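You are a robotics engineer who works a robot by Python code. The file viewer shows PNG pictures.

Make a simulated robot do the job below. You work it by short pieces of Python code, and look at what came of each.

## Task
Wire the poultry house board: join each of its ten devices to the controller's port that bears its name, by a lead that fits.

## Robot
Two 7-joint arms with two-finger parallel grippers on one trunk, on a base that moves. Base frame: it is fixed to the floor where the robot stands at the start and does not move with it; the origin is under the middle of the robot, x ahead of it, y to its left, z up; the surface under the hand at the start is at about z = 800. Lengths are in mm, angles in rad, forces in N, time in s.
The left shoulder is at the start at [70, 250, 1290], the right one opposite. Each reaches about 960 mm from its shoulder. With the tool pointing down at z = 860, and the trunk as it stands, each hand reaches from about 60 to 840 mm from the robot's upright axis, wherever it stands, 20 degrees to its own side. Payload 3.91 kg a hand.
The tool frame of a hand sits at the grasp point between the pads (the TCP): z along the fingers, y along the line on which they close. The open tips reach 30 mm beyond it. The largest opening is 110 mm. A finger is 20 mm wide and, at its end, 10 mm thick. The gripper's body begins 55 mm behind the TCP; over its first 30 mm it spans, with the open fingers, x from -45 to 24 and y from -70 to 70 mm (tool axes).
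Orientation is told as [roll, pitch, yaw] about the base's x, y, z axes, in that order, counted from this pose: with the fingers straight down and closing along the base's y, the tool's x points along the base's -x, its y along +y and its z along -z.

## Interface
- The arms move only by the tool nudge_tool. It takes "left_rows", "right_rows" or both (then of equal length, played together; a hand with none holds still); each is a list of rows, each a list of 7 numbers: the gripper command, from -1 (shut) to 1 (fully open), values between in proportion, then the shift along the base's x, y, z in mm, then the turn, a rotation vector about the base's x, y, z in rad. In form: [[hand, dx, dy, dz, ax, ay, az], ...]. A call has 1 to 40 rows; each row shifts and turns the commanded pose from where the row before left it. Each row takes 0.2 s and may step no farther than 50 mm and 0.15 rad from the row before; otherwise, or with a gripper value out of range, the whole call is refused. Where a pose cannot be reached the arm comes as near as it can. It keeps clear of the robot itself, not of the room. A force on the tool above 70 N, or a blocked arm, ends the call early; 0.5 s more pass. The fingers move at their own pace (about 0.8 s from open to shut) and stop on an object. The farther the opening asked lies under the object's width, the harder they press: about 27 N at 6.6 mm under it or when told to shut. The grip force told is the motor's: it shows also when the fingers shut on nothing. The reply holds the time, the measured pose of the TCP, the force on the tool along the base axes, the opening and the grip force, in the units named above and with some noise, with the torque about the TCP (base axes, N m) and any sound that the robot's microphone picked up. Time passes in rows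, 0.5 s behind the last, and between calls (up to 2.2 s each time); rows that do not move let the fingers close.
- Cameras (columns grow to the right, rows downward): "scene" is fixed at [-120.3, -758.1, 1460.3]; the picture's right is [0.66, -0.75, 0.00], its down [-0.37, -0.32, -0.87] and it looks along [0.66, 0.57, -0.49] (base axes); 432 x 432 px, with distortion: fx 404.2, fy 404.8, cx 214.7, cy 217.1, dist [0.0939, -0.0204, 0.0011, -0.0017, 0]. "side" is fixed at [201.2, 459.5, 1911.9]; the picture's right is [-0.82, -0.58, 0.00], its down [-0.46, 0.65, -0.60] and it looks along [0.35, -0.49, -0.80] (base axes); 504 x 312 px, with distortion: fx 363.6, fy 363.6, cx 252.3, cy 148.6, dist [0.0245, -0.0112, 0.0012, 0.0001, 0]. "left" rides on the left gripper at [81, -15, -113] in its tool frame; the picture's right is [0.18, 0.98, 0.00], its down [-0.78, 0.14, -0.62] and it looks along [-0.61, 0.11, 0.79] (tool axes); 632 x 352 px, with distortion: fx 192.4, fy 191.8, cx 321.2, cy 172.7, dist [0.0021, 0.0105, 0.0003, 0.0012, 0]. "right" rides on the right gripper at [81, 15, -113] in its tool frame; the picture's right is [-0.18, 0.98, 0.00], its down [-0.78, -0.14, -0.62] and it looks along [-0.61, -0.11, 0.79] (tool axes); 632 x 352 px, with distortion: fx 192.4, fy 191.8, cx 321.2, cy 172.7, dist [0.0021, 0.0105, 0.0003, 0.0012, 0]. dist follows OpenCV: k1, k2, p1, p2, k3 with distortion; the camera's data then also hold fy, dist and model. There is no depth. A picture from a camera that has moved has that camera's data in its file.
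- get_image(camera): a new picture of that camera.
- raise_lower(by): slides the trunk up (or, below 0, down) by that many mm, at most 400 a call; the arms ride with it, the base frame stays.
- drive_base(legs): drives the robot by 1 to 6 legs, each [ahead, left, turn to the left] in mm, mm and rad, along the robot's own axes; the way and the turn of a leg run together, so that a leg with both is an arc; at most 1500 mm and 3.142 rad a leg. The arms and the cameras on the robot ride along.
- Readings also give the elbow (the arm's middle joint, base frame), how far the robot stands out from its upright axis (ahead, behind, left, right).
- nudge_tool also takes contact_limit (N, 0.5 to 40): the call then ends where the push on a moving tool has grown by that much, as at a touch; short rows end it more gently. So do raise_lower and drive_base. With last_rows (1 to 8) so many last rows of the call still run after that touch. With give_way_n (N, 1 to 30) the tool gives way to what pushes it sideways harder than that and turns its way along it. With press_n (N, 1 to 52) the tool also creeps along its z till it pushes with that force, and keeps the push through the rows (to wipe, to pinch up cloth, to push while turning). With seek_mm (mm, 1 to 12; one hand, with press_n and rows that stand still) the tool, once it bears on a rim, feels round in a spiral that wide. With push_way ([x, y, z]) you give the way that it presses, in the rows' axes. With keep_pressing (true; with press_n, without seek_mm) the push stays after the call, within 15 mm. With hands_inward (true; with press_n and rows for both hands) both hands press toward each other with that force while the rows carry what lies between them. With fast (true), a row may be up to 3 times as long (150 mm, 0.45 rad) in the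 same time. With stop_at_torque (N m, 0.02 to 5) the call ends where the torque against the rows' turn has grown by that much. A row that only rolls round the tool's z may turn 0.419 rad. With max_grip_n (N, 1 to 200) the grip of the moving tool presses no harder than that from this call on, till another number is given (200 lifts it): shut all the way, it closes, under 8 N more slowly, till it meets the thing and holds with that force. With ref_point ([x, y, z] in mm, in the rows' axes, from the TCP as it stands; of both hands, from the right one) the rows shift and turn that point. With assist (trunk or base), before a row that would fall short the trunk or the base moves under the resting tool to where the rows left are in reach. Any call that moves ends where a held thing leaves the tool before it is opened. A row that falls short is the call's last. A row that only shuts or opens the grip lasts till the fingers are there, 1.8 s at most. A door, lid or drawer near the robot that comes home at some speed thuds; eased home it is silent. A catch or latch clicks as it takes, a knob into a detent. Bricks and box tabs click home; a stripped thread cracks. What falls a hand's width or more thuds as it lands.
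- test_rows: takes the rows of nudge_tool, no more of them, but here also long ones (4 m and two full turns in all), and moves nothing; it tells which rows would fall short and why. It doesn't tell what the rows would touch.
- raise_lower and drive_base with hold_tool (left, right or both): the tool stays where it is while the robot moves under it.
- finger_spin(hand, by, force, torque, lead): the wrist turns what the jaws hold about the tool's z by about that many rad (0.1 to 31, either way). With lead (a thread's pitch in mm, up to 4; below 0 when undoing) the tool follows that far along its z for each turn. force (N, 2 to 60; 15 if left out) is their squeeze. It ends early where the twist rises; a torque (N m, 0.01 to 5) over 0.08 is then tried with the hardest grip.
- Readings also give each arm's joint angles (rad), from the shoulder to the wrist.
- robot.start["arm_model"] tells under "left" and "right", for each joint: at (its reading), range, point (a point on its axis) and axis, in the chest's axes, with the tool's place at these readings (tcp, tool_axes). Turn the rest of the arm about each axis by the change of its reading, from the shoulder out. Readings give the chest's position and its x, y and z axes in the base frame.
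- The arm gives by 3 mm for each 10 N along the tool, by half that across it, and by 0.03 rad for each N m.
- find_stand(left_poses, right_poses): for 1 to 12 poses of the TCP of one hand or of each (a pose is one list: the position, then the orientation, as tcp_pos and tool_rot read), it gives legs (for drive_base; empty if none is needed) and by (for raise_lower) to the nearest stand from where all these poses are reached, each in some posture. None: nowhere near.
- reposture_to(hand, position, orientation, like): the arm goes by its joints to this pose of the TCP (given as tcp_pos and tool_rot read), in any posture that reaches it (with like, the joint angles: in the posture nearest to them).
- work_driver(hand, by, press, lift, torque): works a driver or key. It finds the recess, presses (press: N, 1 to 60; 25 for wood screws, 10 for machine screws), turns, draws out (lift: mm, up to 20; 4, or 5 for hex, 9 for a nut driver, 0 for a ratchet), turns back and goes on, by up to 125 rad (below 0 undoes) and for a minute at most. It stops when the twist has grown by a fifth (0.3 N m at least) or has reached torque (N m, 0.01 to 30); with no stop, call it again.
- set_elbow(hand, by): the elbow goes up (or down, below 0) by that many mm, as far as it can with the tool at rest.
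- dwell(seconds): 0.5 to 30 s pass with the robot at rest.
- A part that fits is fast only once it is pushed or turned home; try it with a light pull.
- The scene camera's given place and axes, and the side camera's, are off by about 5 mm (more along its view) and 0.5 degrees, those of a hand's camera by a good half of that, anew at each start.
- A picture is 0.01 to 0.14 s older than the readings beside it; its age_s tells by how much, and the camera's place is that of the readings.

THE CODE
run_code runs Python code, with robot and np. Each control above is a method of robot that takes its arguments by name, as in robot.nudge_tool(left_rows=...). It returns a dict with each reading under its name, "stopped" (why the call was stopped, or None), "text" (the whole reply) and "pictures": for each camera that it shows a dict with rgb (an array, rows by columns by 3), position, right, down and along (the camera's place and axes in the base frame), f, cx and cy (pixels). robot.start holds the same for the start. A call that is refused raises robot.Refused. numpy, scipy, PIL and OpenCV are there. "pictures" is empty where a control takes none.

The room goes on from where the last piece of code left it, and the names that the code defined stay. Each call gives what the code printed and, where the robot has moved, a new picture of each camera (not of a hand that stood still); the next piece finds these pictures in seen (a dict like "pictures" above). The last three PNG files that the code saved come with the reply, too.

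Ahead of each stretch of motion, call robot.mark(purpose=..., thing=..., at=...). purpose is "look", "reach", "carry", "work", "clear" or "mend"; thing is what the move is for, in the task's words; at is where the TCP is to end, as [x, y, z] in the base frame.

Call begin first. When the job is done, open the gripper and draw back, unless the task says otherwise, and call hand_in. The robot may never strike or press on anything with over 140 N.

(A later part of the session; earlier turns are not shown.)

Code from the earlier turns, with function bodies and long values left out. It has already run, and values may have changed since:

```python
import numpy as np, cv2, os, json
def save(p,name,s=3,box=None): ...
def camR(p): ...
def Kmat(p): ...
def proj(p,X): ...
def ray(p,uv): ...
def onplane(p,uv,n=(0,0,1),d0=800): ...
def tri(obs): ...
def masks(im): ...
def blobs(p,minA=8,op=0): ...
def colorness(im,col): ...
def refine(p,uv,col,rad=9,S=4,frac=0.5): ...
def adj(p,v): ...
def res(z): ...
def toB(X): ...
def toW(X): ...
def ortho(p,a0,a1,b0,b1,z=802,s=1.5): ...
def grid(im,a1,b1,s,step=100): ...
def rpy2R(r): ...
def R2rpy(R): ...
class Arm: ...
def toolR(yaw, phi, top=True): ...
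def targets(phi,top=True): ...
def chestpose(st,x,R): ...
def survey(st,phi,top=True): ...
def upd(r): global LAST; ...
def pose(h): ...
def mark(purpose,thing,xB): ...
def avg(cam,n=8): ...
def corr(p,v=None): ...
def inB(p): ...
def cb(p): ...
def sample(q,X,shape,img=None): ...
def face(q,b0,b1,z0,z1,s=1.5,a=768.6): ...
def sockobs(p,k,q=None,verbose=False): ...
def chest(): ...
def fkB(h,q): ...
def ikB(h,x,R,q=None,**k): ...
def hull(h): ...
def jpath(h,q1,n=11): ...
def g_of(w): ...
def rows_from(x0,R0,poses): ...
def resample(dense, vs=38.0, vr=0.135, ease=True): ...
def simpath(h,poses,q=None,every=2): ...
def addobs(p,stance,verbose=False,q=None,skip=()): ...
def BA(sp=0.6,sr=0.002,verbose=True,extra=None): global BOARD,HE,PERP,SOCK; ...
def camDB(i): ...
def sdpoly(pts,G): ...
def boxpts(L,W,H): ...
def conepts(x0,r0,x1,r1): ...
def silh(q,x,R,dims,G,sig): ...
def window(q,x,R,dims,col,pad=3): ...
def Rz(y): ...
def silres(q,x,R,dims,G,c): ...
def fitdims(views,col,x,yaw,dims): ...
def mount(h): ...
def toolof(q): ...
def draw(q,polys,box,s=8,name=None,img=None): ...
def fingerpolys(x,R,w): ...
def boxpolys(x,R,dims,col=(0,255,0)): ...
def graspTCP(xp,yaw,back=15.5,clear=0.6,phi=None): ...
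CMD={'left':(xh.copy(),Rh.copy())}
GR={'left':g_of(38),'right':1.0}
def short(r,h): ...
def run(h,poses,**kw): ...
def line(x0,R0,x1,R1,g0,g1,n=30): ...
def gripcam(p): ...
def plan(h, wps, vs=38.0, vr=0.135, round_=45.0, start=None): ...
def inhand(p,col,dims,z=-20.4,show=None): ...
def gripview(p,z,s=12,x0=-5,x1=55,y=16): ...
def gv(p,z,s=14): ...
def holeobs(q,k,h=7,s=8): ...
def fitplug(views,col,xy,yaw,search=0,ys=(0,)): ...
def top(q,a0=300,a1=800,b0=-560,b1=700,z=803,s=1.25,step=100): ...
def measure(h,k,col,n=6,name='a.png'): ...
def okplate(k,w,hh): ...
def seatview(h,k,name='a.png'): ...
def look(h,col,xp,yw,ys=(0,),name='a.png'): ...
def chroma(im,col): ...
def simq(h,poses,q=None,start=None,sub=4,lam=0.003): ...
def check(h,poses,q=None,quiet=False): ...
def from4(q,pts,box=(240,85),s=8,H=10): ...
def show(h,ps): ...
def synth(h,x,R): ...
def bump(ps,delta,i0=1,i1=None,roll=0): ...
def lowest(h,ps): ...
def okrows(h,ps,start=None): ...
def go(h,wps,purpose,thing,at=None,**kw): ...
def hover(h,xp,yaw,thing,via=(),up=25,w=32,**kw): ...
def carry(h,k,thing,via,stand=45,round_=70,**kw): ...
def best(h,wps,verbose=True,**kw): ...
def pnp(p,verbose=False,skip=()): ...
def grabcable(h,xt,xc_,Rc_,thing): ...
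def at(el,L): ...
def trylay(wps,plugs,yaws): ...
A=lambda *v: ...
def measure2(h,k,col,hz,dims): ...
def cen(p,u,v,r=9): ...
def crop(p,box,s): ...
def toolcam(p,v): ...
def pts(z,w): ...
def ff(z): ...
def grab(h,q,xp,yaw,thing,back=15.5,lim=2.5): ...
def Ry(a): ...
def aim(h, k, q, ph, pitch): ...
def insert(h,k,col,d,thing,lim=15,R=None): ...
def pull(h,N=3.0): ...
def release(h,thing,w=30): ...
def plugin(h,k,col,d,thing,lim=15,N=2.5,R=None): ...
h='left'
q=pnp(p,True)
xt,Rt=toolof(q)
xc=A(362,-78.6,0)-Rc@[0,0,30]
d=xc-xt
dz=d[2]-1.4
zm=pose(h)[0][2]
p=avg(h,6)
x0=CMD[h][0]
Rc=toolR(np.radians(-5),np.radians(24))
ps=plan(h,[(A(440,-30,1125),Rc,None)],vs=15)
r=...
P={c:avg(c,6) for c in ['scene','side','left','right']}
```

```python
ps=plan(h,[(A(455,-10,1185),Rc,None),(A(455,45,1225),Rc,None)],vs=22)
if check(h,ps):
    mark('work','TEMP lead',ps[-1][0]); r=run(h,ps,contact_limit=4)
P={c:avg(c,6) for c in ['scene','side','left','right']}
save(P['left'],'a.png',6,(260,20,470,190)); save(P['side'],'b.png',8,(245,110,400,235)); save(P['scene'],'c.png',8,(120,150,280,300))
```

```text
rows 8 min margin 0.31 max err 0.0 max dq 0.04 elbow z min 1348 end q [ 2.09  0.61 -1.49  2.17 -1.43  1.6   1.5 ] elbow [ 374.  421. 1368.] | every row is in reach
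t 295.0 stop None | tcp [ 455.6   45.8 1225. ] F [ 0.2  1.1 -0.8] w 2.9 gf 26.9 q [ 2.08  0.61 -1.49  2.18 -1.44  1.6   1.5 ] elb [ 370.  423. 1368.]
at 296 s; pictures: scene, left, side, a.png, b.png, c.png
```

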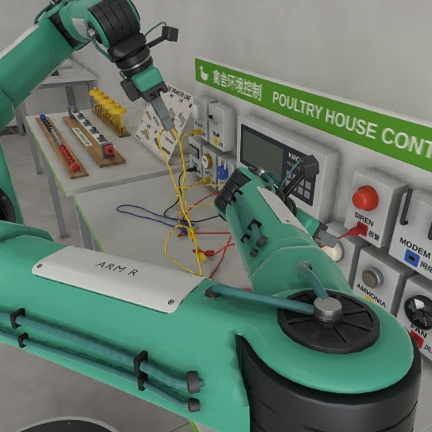

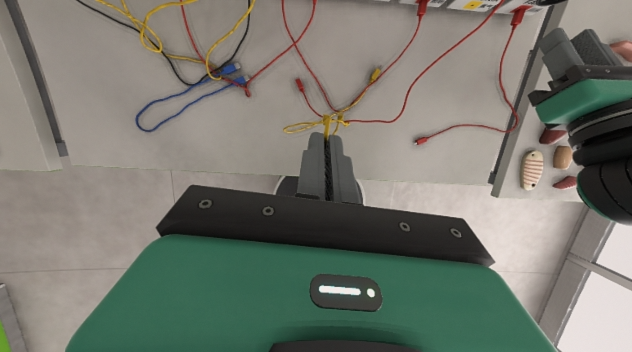

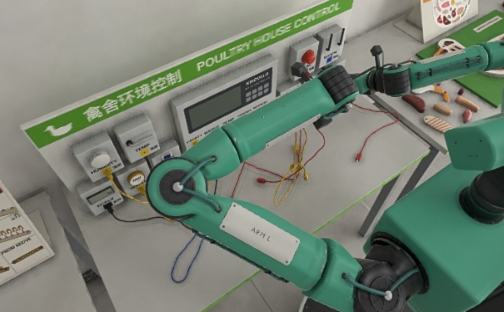

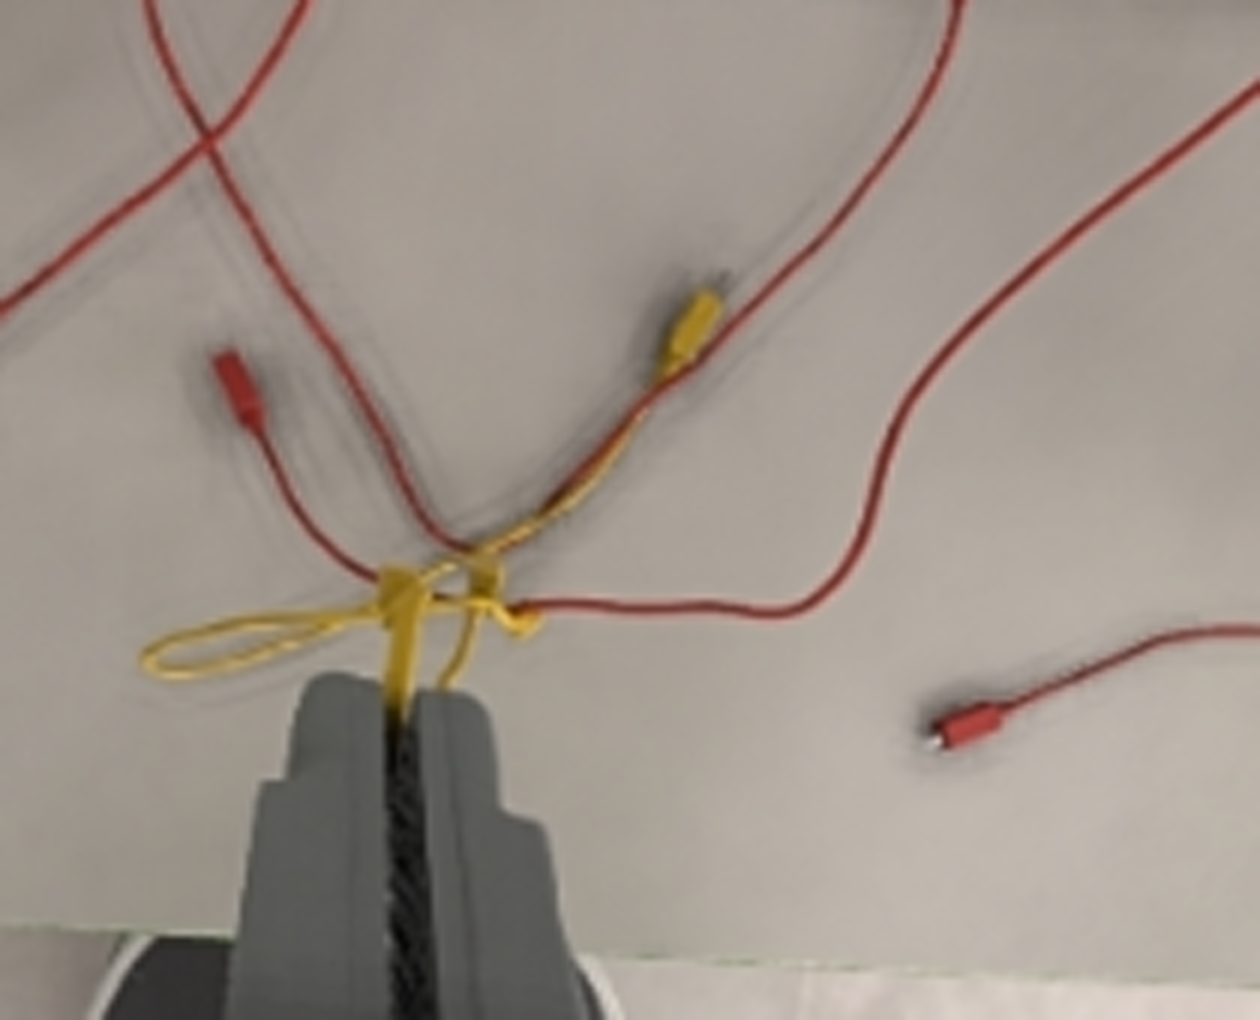

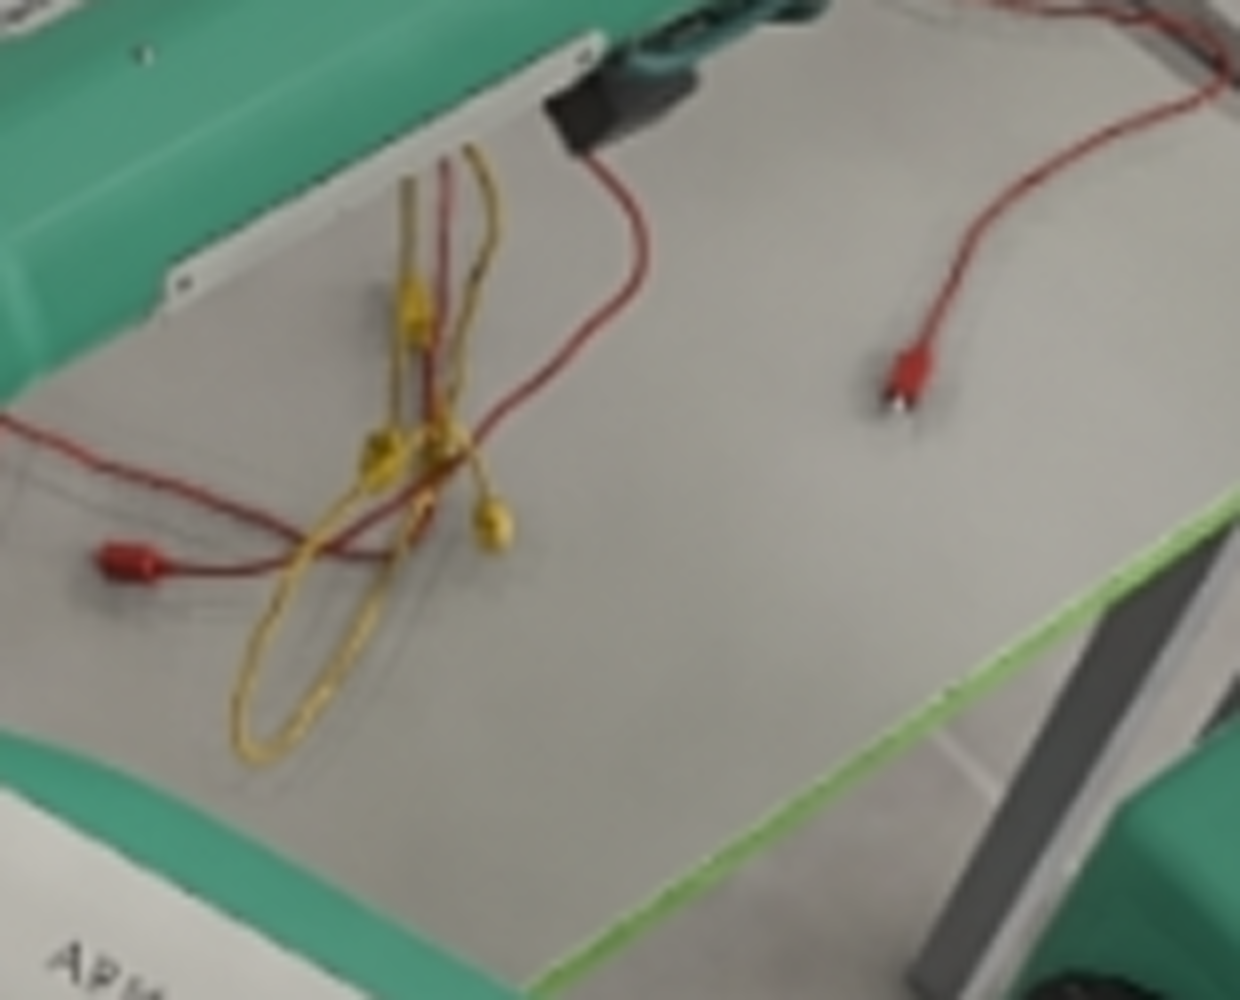

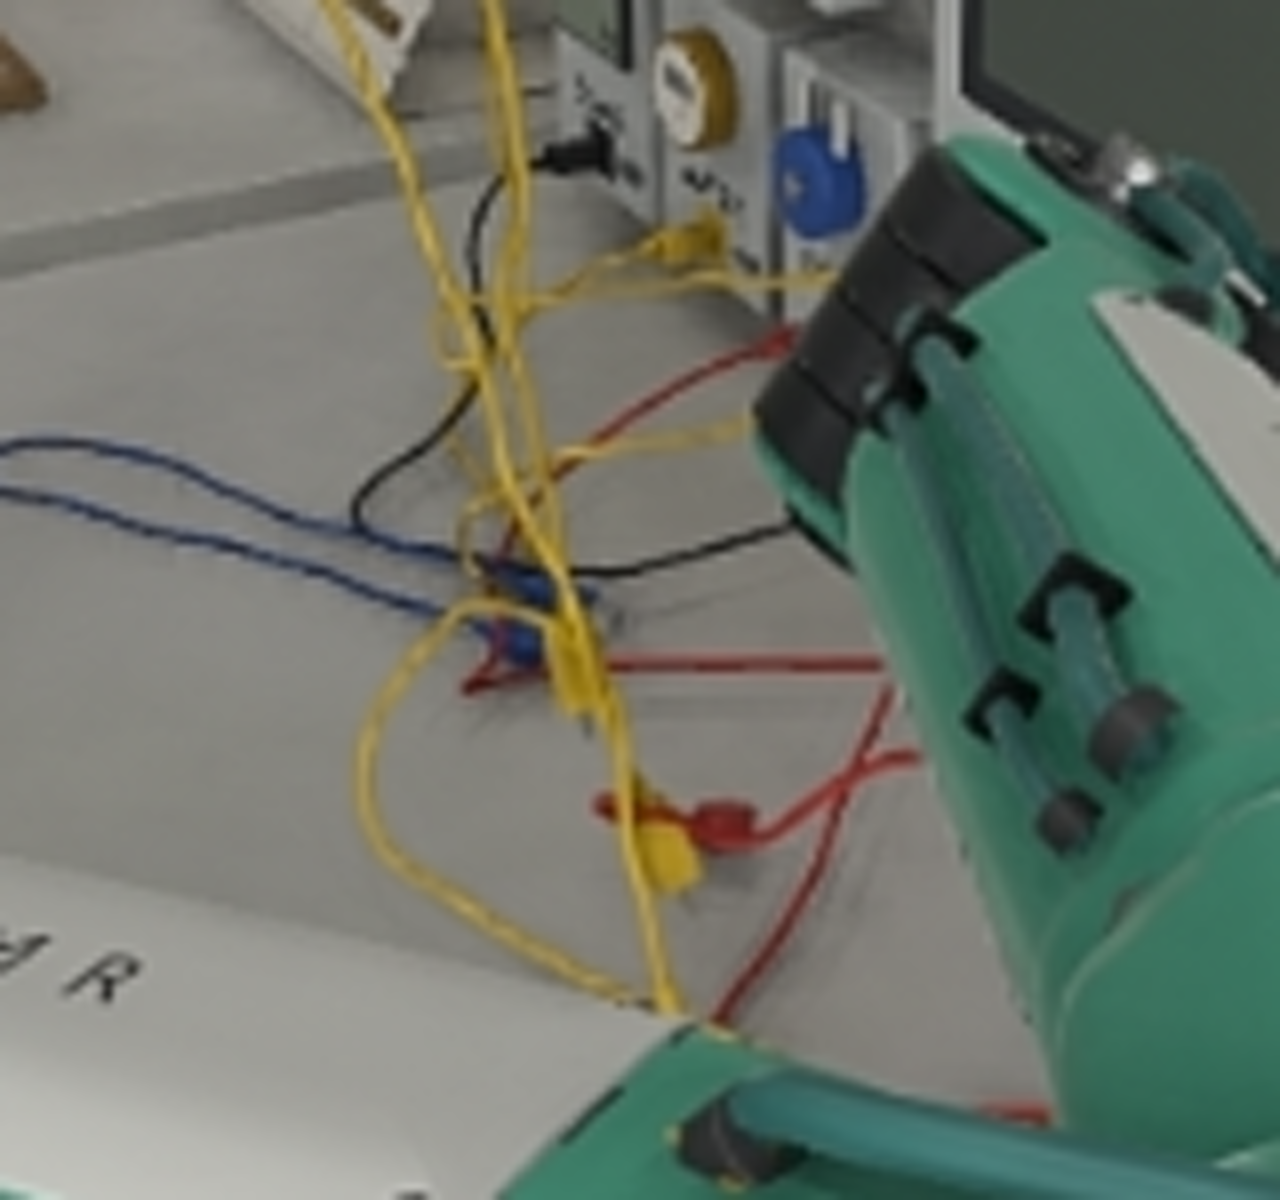

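```python
ql=cb(P['left']); qs=cb(P['side']); qc=cb(P['scene'])
L=lambda x,y:(260+x/6-.42,20+y/6-.42); S=lambda x,y:(245+x/8-.44,110+y/8-.44); C=lambda x,y:(120+x/8-.44,150+y/8-.44)
print('Y2a',tri([(ql,L(400,590)),(qs,S(382,460)),(qc,C(578,672))]).round())
print('Y2b',tri([(ql,L(486,578)),(qs,S(442,455)),(qc,C(668,858))]).round())
print('Y3 hanging',tri([(ql,L(524,622)),(qs,S(492,525))]).round())
print('R3a',tri([(ql,L(237,385)),(qs,S(130,563)),(qc,C(722,822))]).round())
print('Y3 loop',tri([(ql,L(145,662)),(qs,S(255,760))]).round())
print('Y3 other',tri([(ql,L(692,330)),(qs,S(413,305))]).round())
save(P['left'],'a.png',20,(305,100,365,145)); save(P['side'],'b.png',20,(275,150,320,190)); save(P['scene'],'c.png',18,(160,215,225,280))
```

```text
Y2a [497.  19. 936.]
Y2b [505. -23. 891.]
Y3 hanging [489. -45. 845.]
R3a [579.  84. 813.]
Y3 loop [458. 114. 851.]
Y3 other [ 618. -111.  813.]
at 296 s; pictures: a.png, b.png, c.png
```

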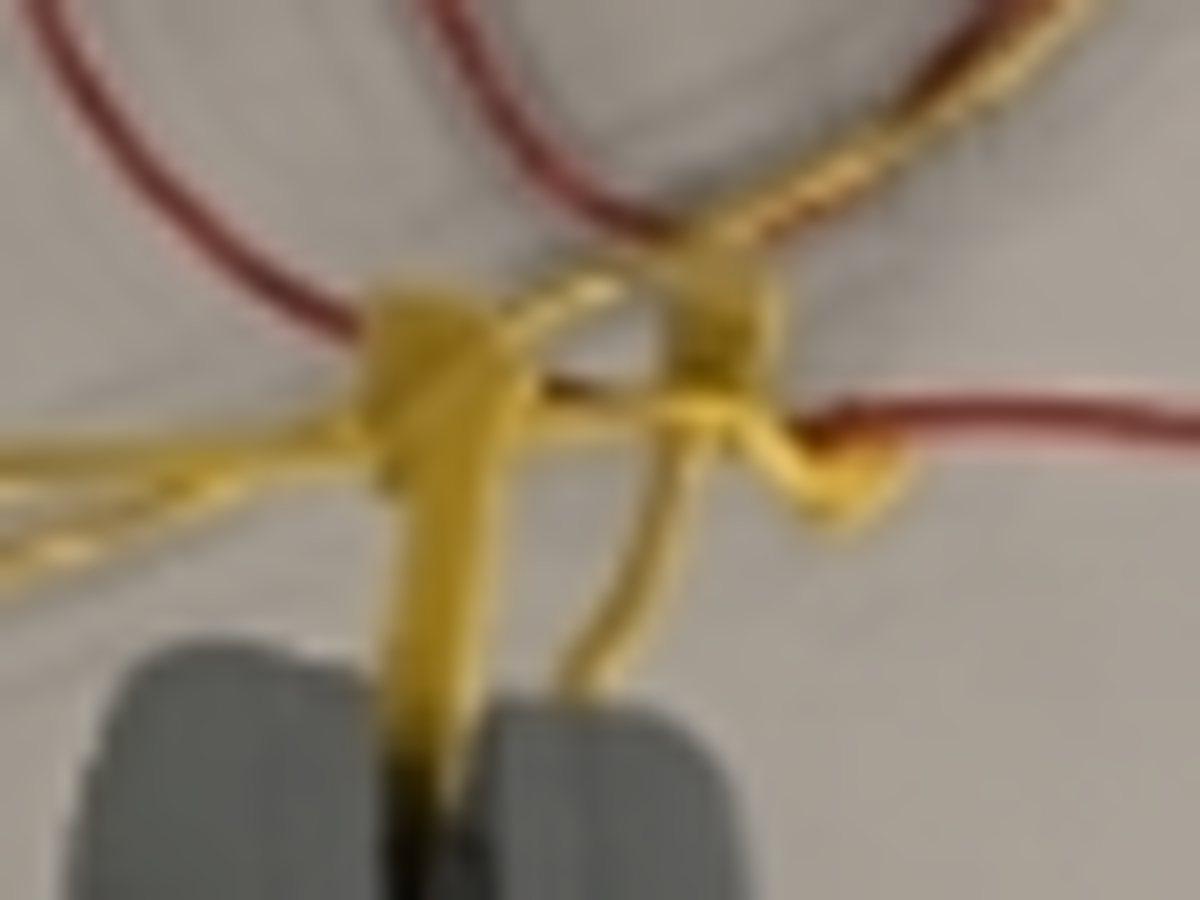

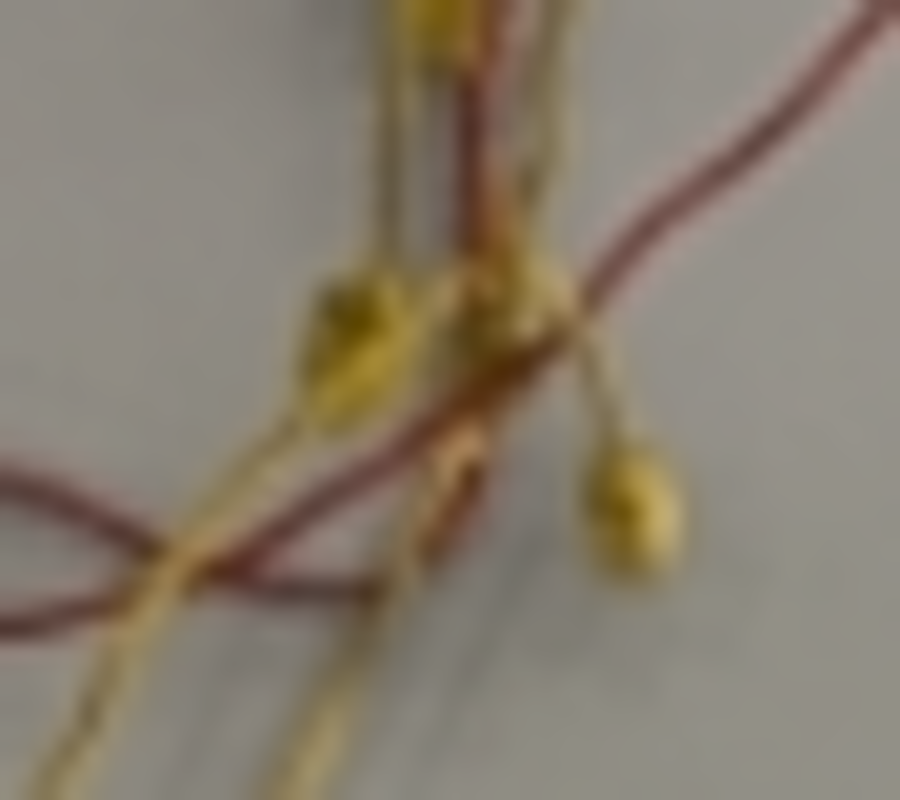

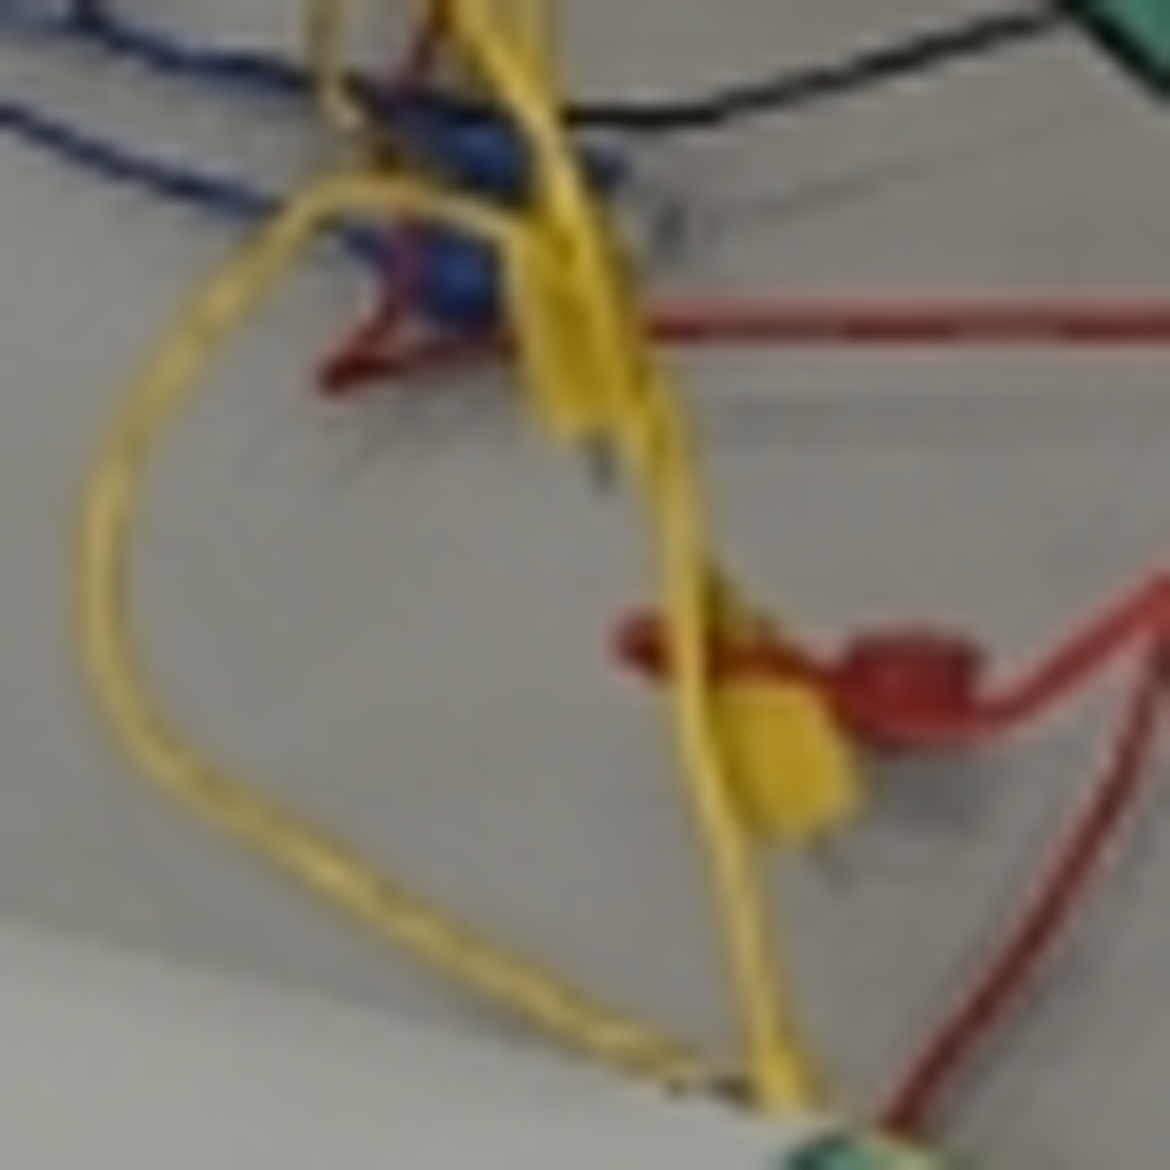

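```python
Rc=toolR(np.radians(-25),np.radians(24))
ps=plan(h,[(A(575,30,1228),Rc,None)],vs=40)
if check(h,ps):
    mark('work','TEMP lead',ps[-1][0]); r=run(h,ps)
P={c:avg(c,6) for c in ['scene','side','left','right']}
save(P['left'],'a.png',6,(230,40,440,210)); save(P['side'],'b.png',8,(235,100,390,225)); save(P['scene'],'c.png',8,(130,150,290,300))
```

```text
rows 5 min margin 0.38 max err 0.0 max dq 0.17 elbow z min 1331 end q [ 1.95  0.58 -1.5   1.85 -1.5   1.48  0.87] elbow [ 398.  410. 1331.] | every row is in reach
t 297.7 stop None | tcp [ 577.    28.  1225.8] F [ 0.3 -0.3 -1. ] w 2.9 gf 27.1 q [ 1.95  0.58 -1.5   1.85 -1.51  1.47  0.87] elb [ 396.  409. 1330.]
at 299 s; pictures: scene, left, side, a.png, b.png, c.png
```

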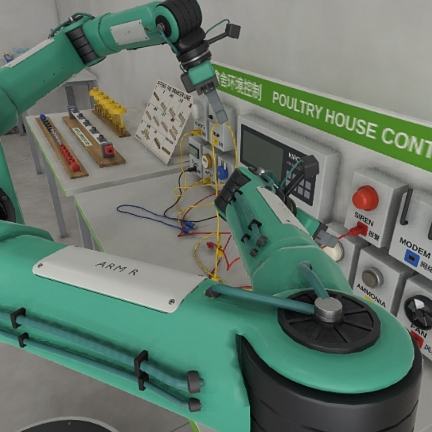

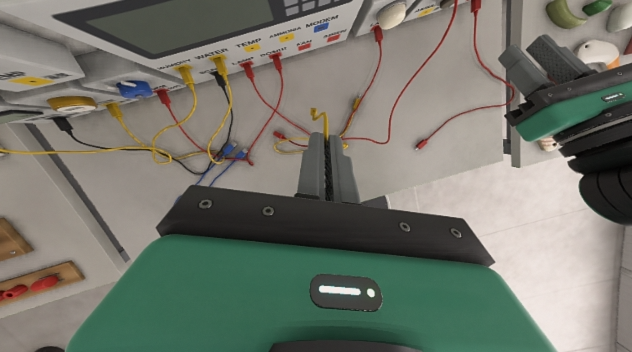

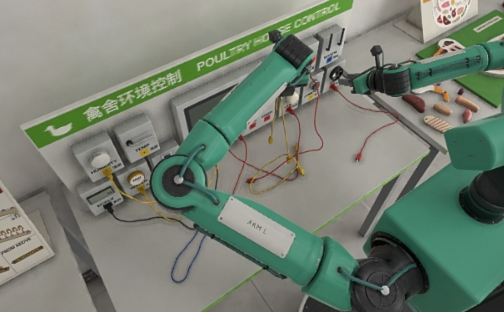

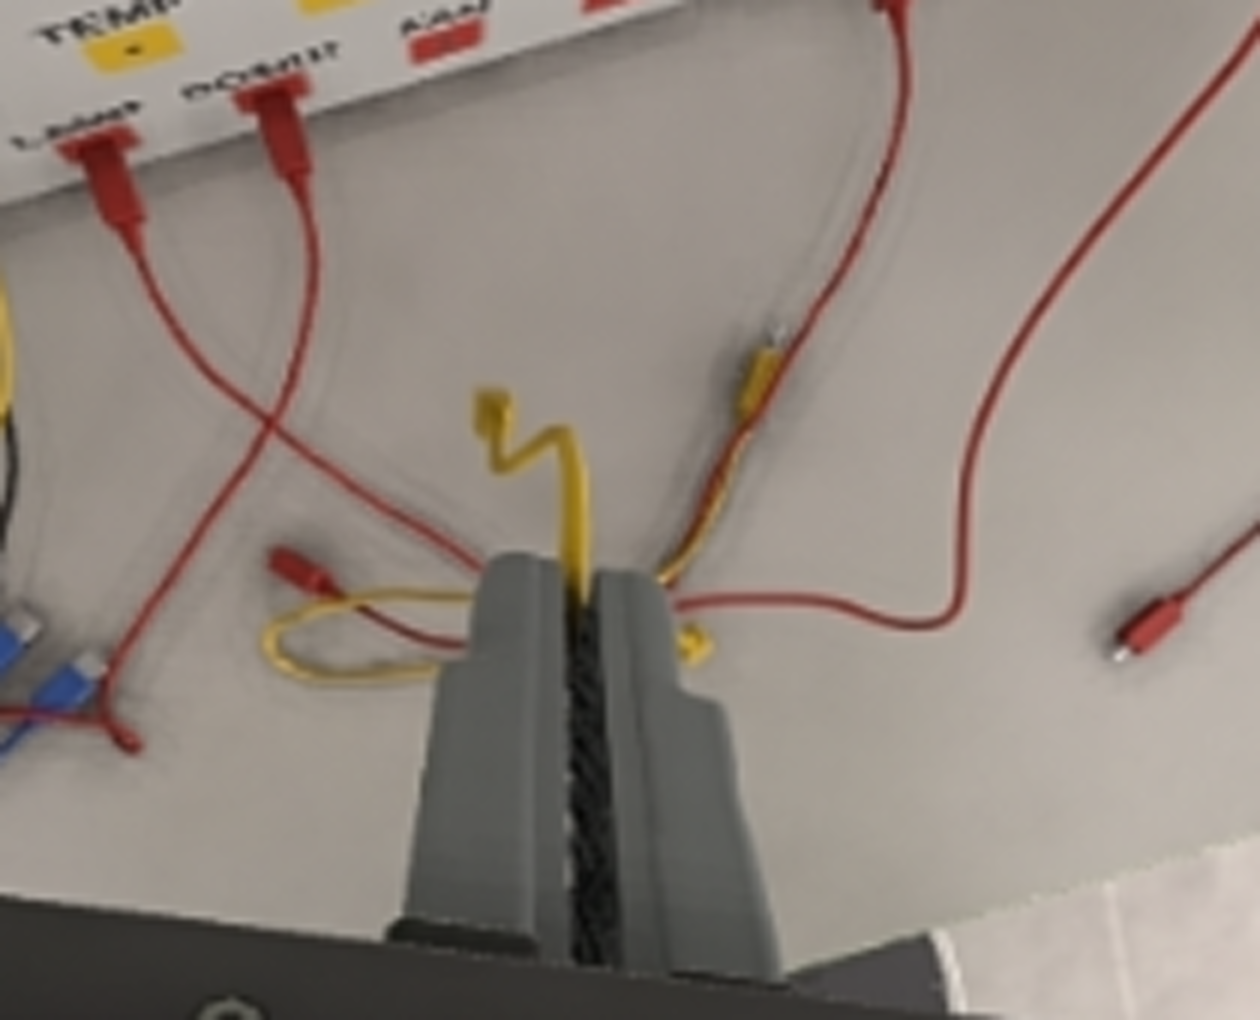

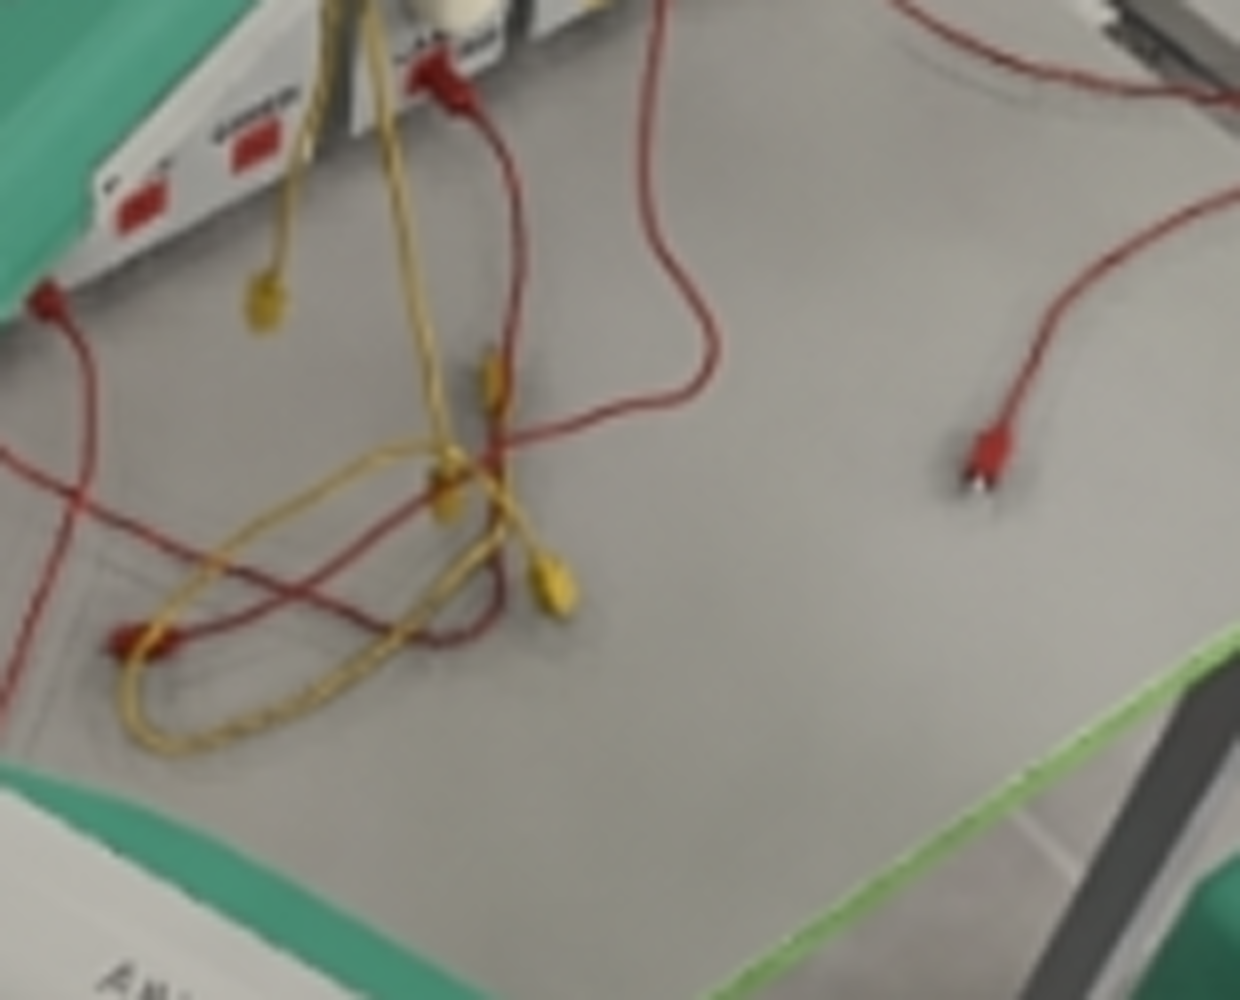

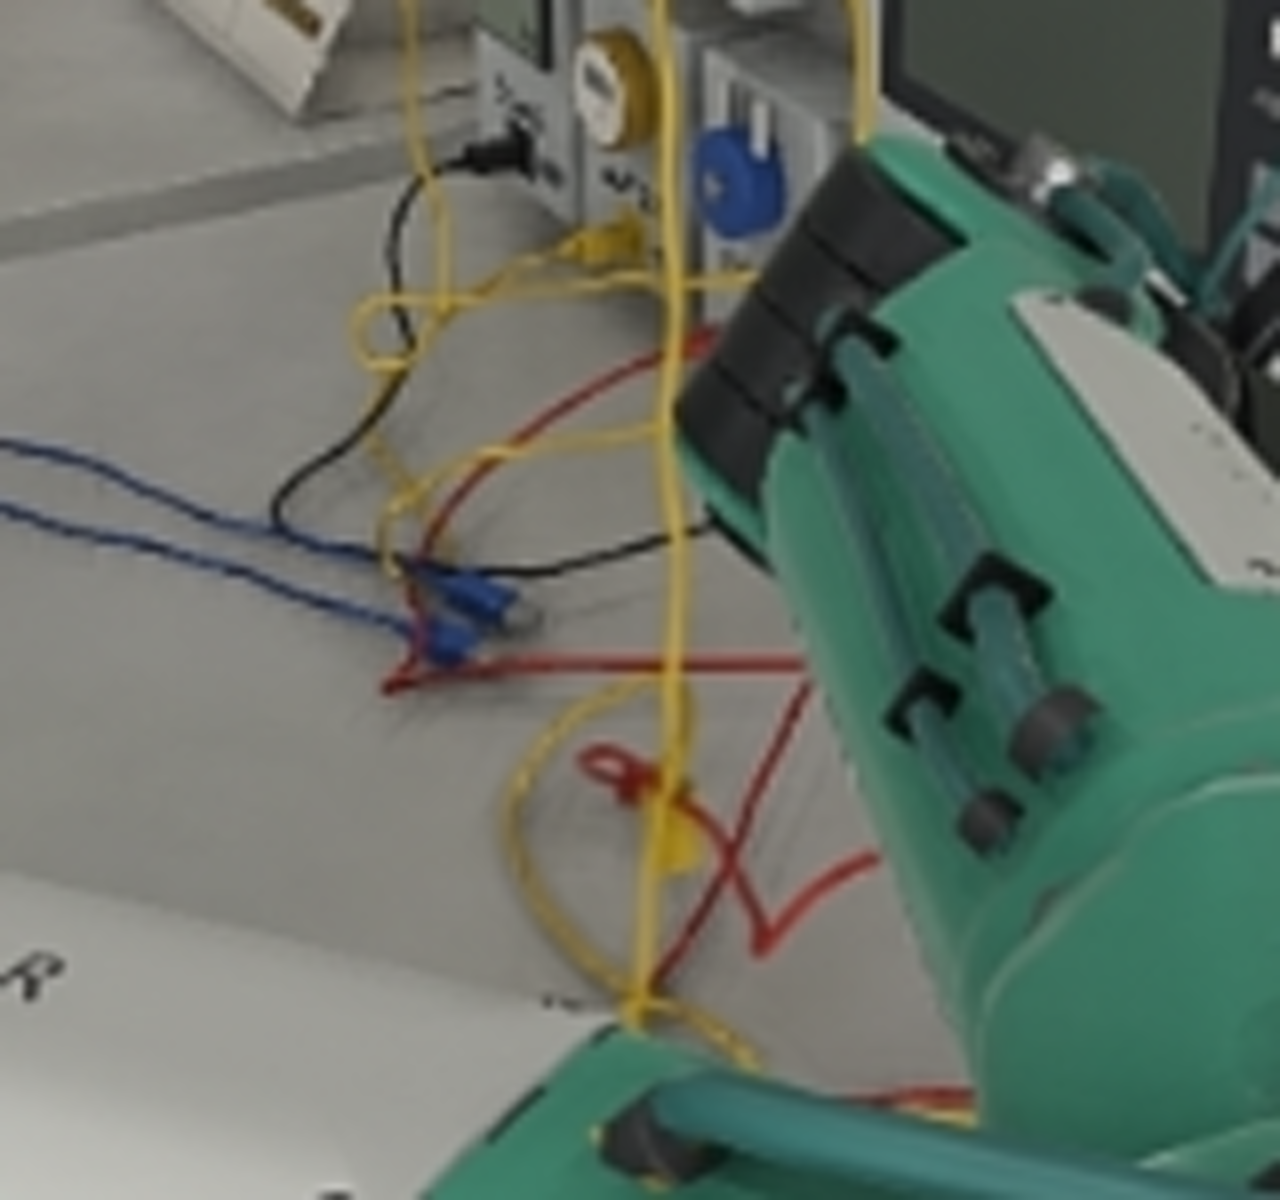

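```python
Rc=toolR(np.radians(-12),np.radians(24))
ps=plan(h,[(A(555,175,1232),Rc,None)],vs=35)
if check(h,ps):
    mark('work','TEMP lead',ps[-1][0]); r=run(h,ps)
P={c:avg(c,6) for c in ['scene','side','left','right']}
save(P['left'],'a.png',6,(260,30,470,200)); save(P['side'],'b.png',8,(215,110,370,235)); save(P['scene'],'c.png',8,(130,150,290,300))
```

```text
rows 6 min margin 0.45 max err 0.0 max dq 0.07 elbow z min 1310 end q [ 1.99  0.9  -1.5   1.99 -1.5   1.56  0.91] elbow [ 319.  510. 1310.] | every row is in reach
t 302.1 stop None | tcp [ 556.1  174.2 1232.1] F [-0.5 -0.4 -0.1] w 2.9 gf 27.2 q [ 1.98  0.9  -1.49  1.99 -1.5   1.56  0.91] elb [ 318.  512. 1308.]
at 303 s; pictures: scene, left, side, a.png, b.png, c.png
```

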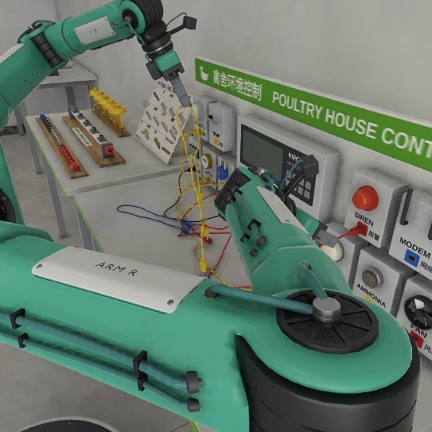

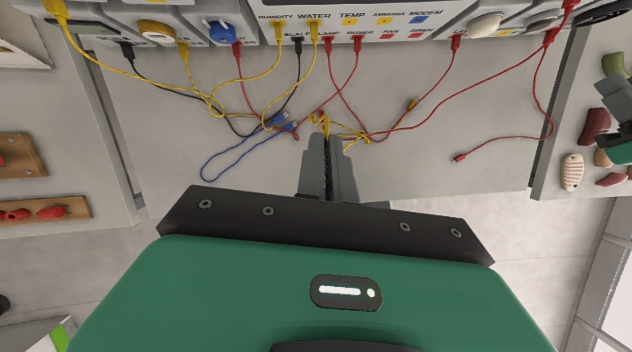

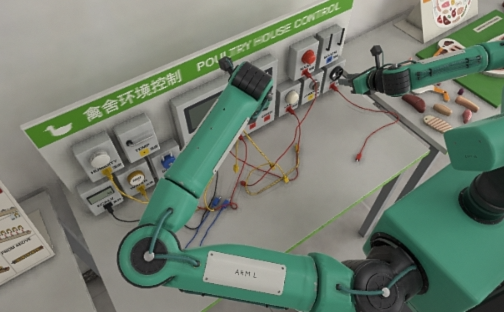

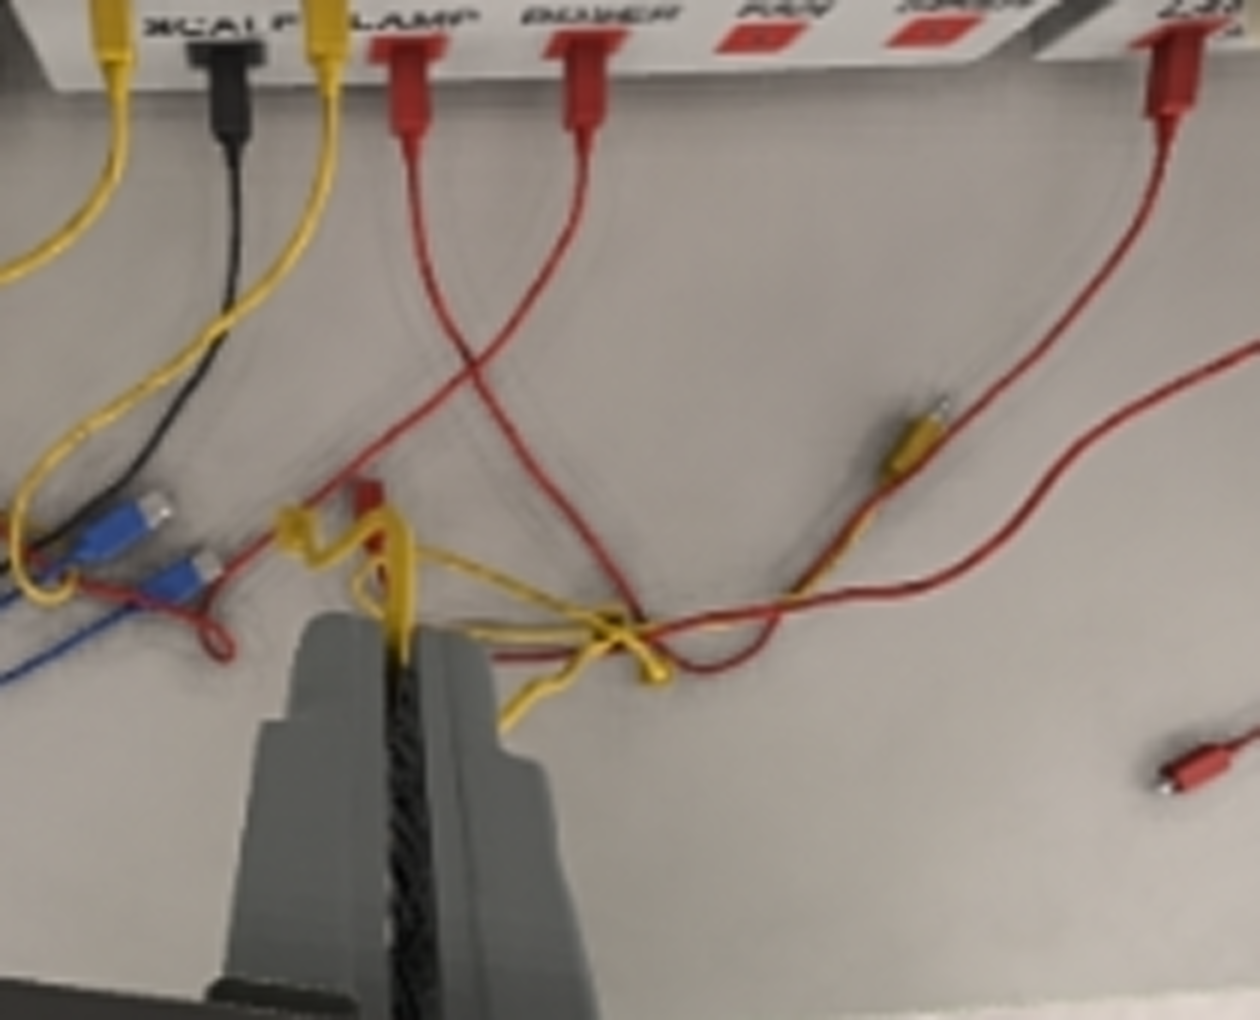

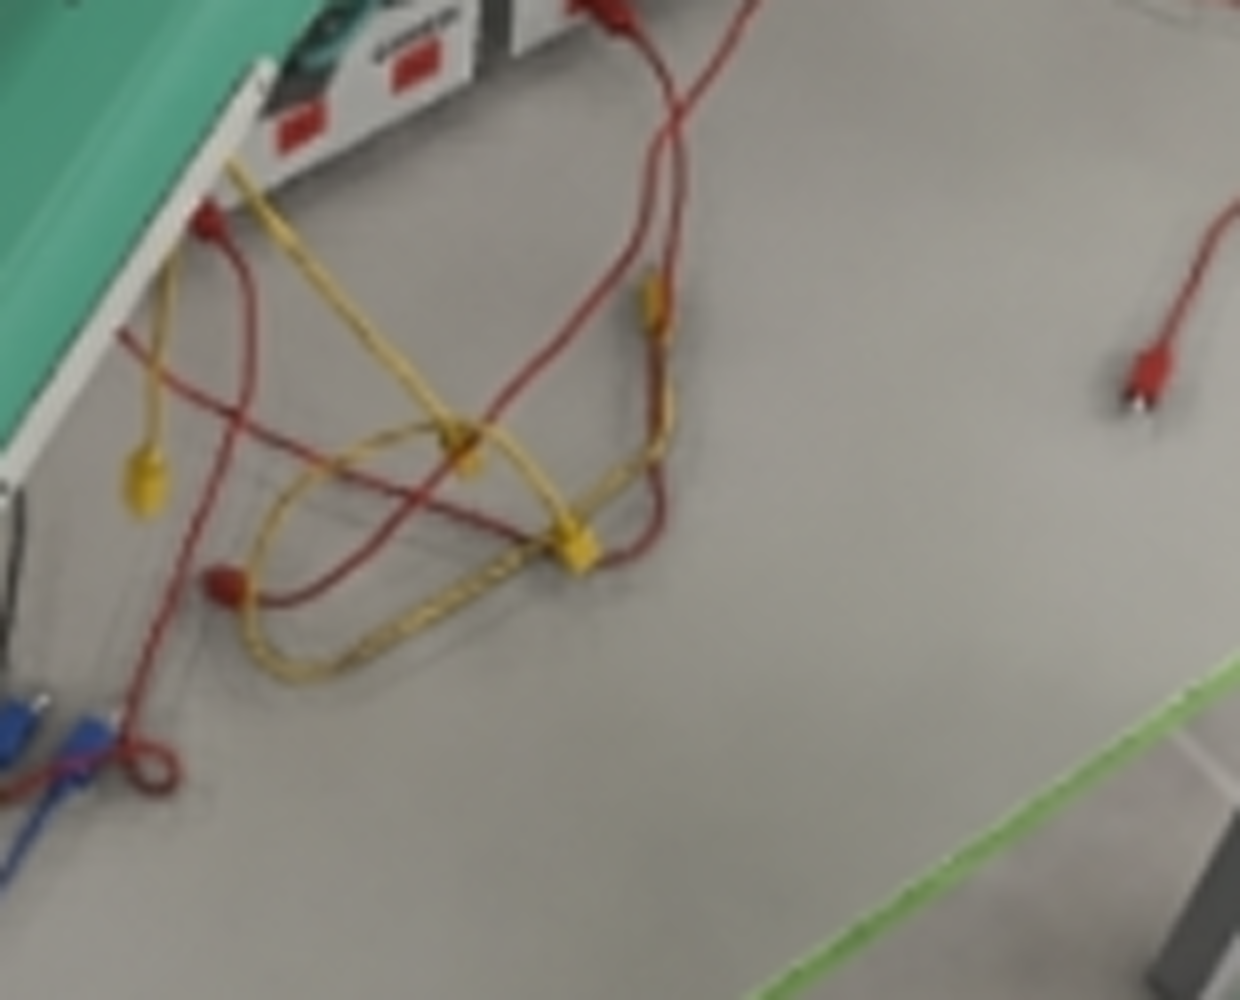

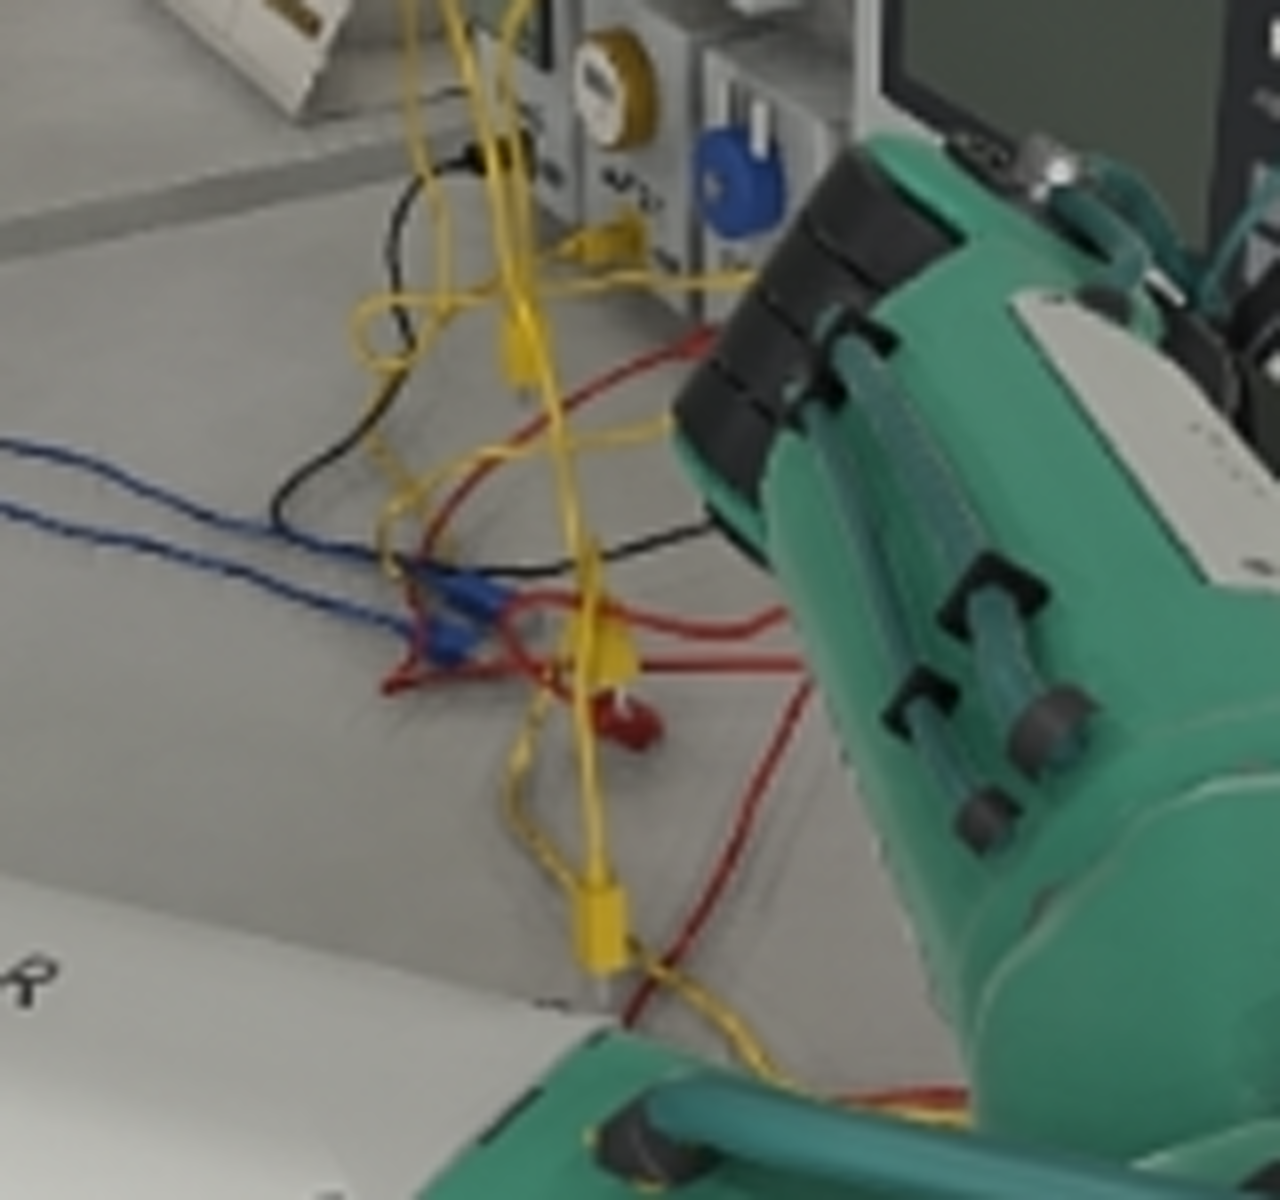

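```python
ql=cb(P['left']); qs=cb(P['side']); qc=cb(P['scene'])
L=lambda x,y:(260+x/6-.42,30+y/6-.42); S=lambda x,y:(215+x/8-.44,110+y/8-.44); C=lambda x,y:(130+x/8-.44,150+y/8-.44)
print('Y2a',tri([(ql,L(297,528)),(qs,S(145,483)),(qc,C(520,350))]).round())
lock=tri([(ql,L(607,630)),(qs,S(455,435)),(qc,C(595,615))]); print('Y2b back',lock.round())
print('Y3 hanging',tri([(ql,L(655,668)),(qs,S(577,545)),(qc,C(602,925))]).round())
print('R3a',tri([(ql,L(370,497)),(qs,S(225,585)),(qc,C(633,725))]).round())
print('R3 sag',tri([(ql,L(960,570)),(qs,S(625,265))]).round())
x0,R0=CMD['left']; print('grip',(pose('left')[0]+R0@[0,0,29]).round())
save(P['left'],'a.png',16,(325,105,400,160)); save(P['side'],'b.png',20,(240,145,300,200)); save(P['scene'],'c.png',18,(175,205,240,280))
```

```text
Y2a [591. 183. 951.]
Y2b back [553.  60. 919.]
Y3 hanging [526.  12. 832.]
R3a [608. 142. 811.]
R3 sag [569. -47. 953.]
grip [ 568.  172. 1206.]
at 303 s; pictures: a.png, b.png, c.png
```

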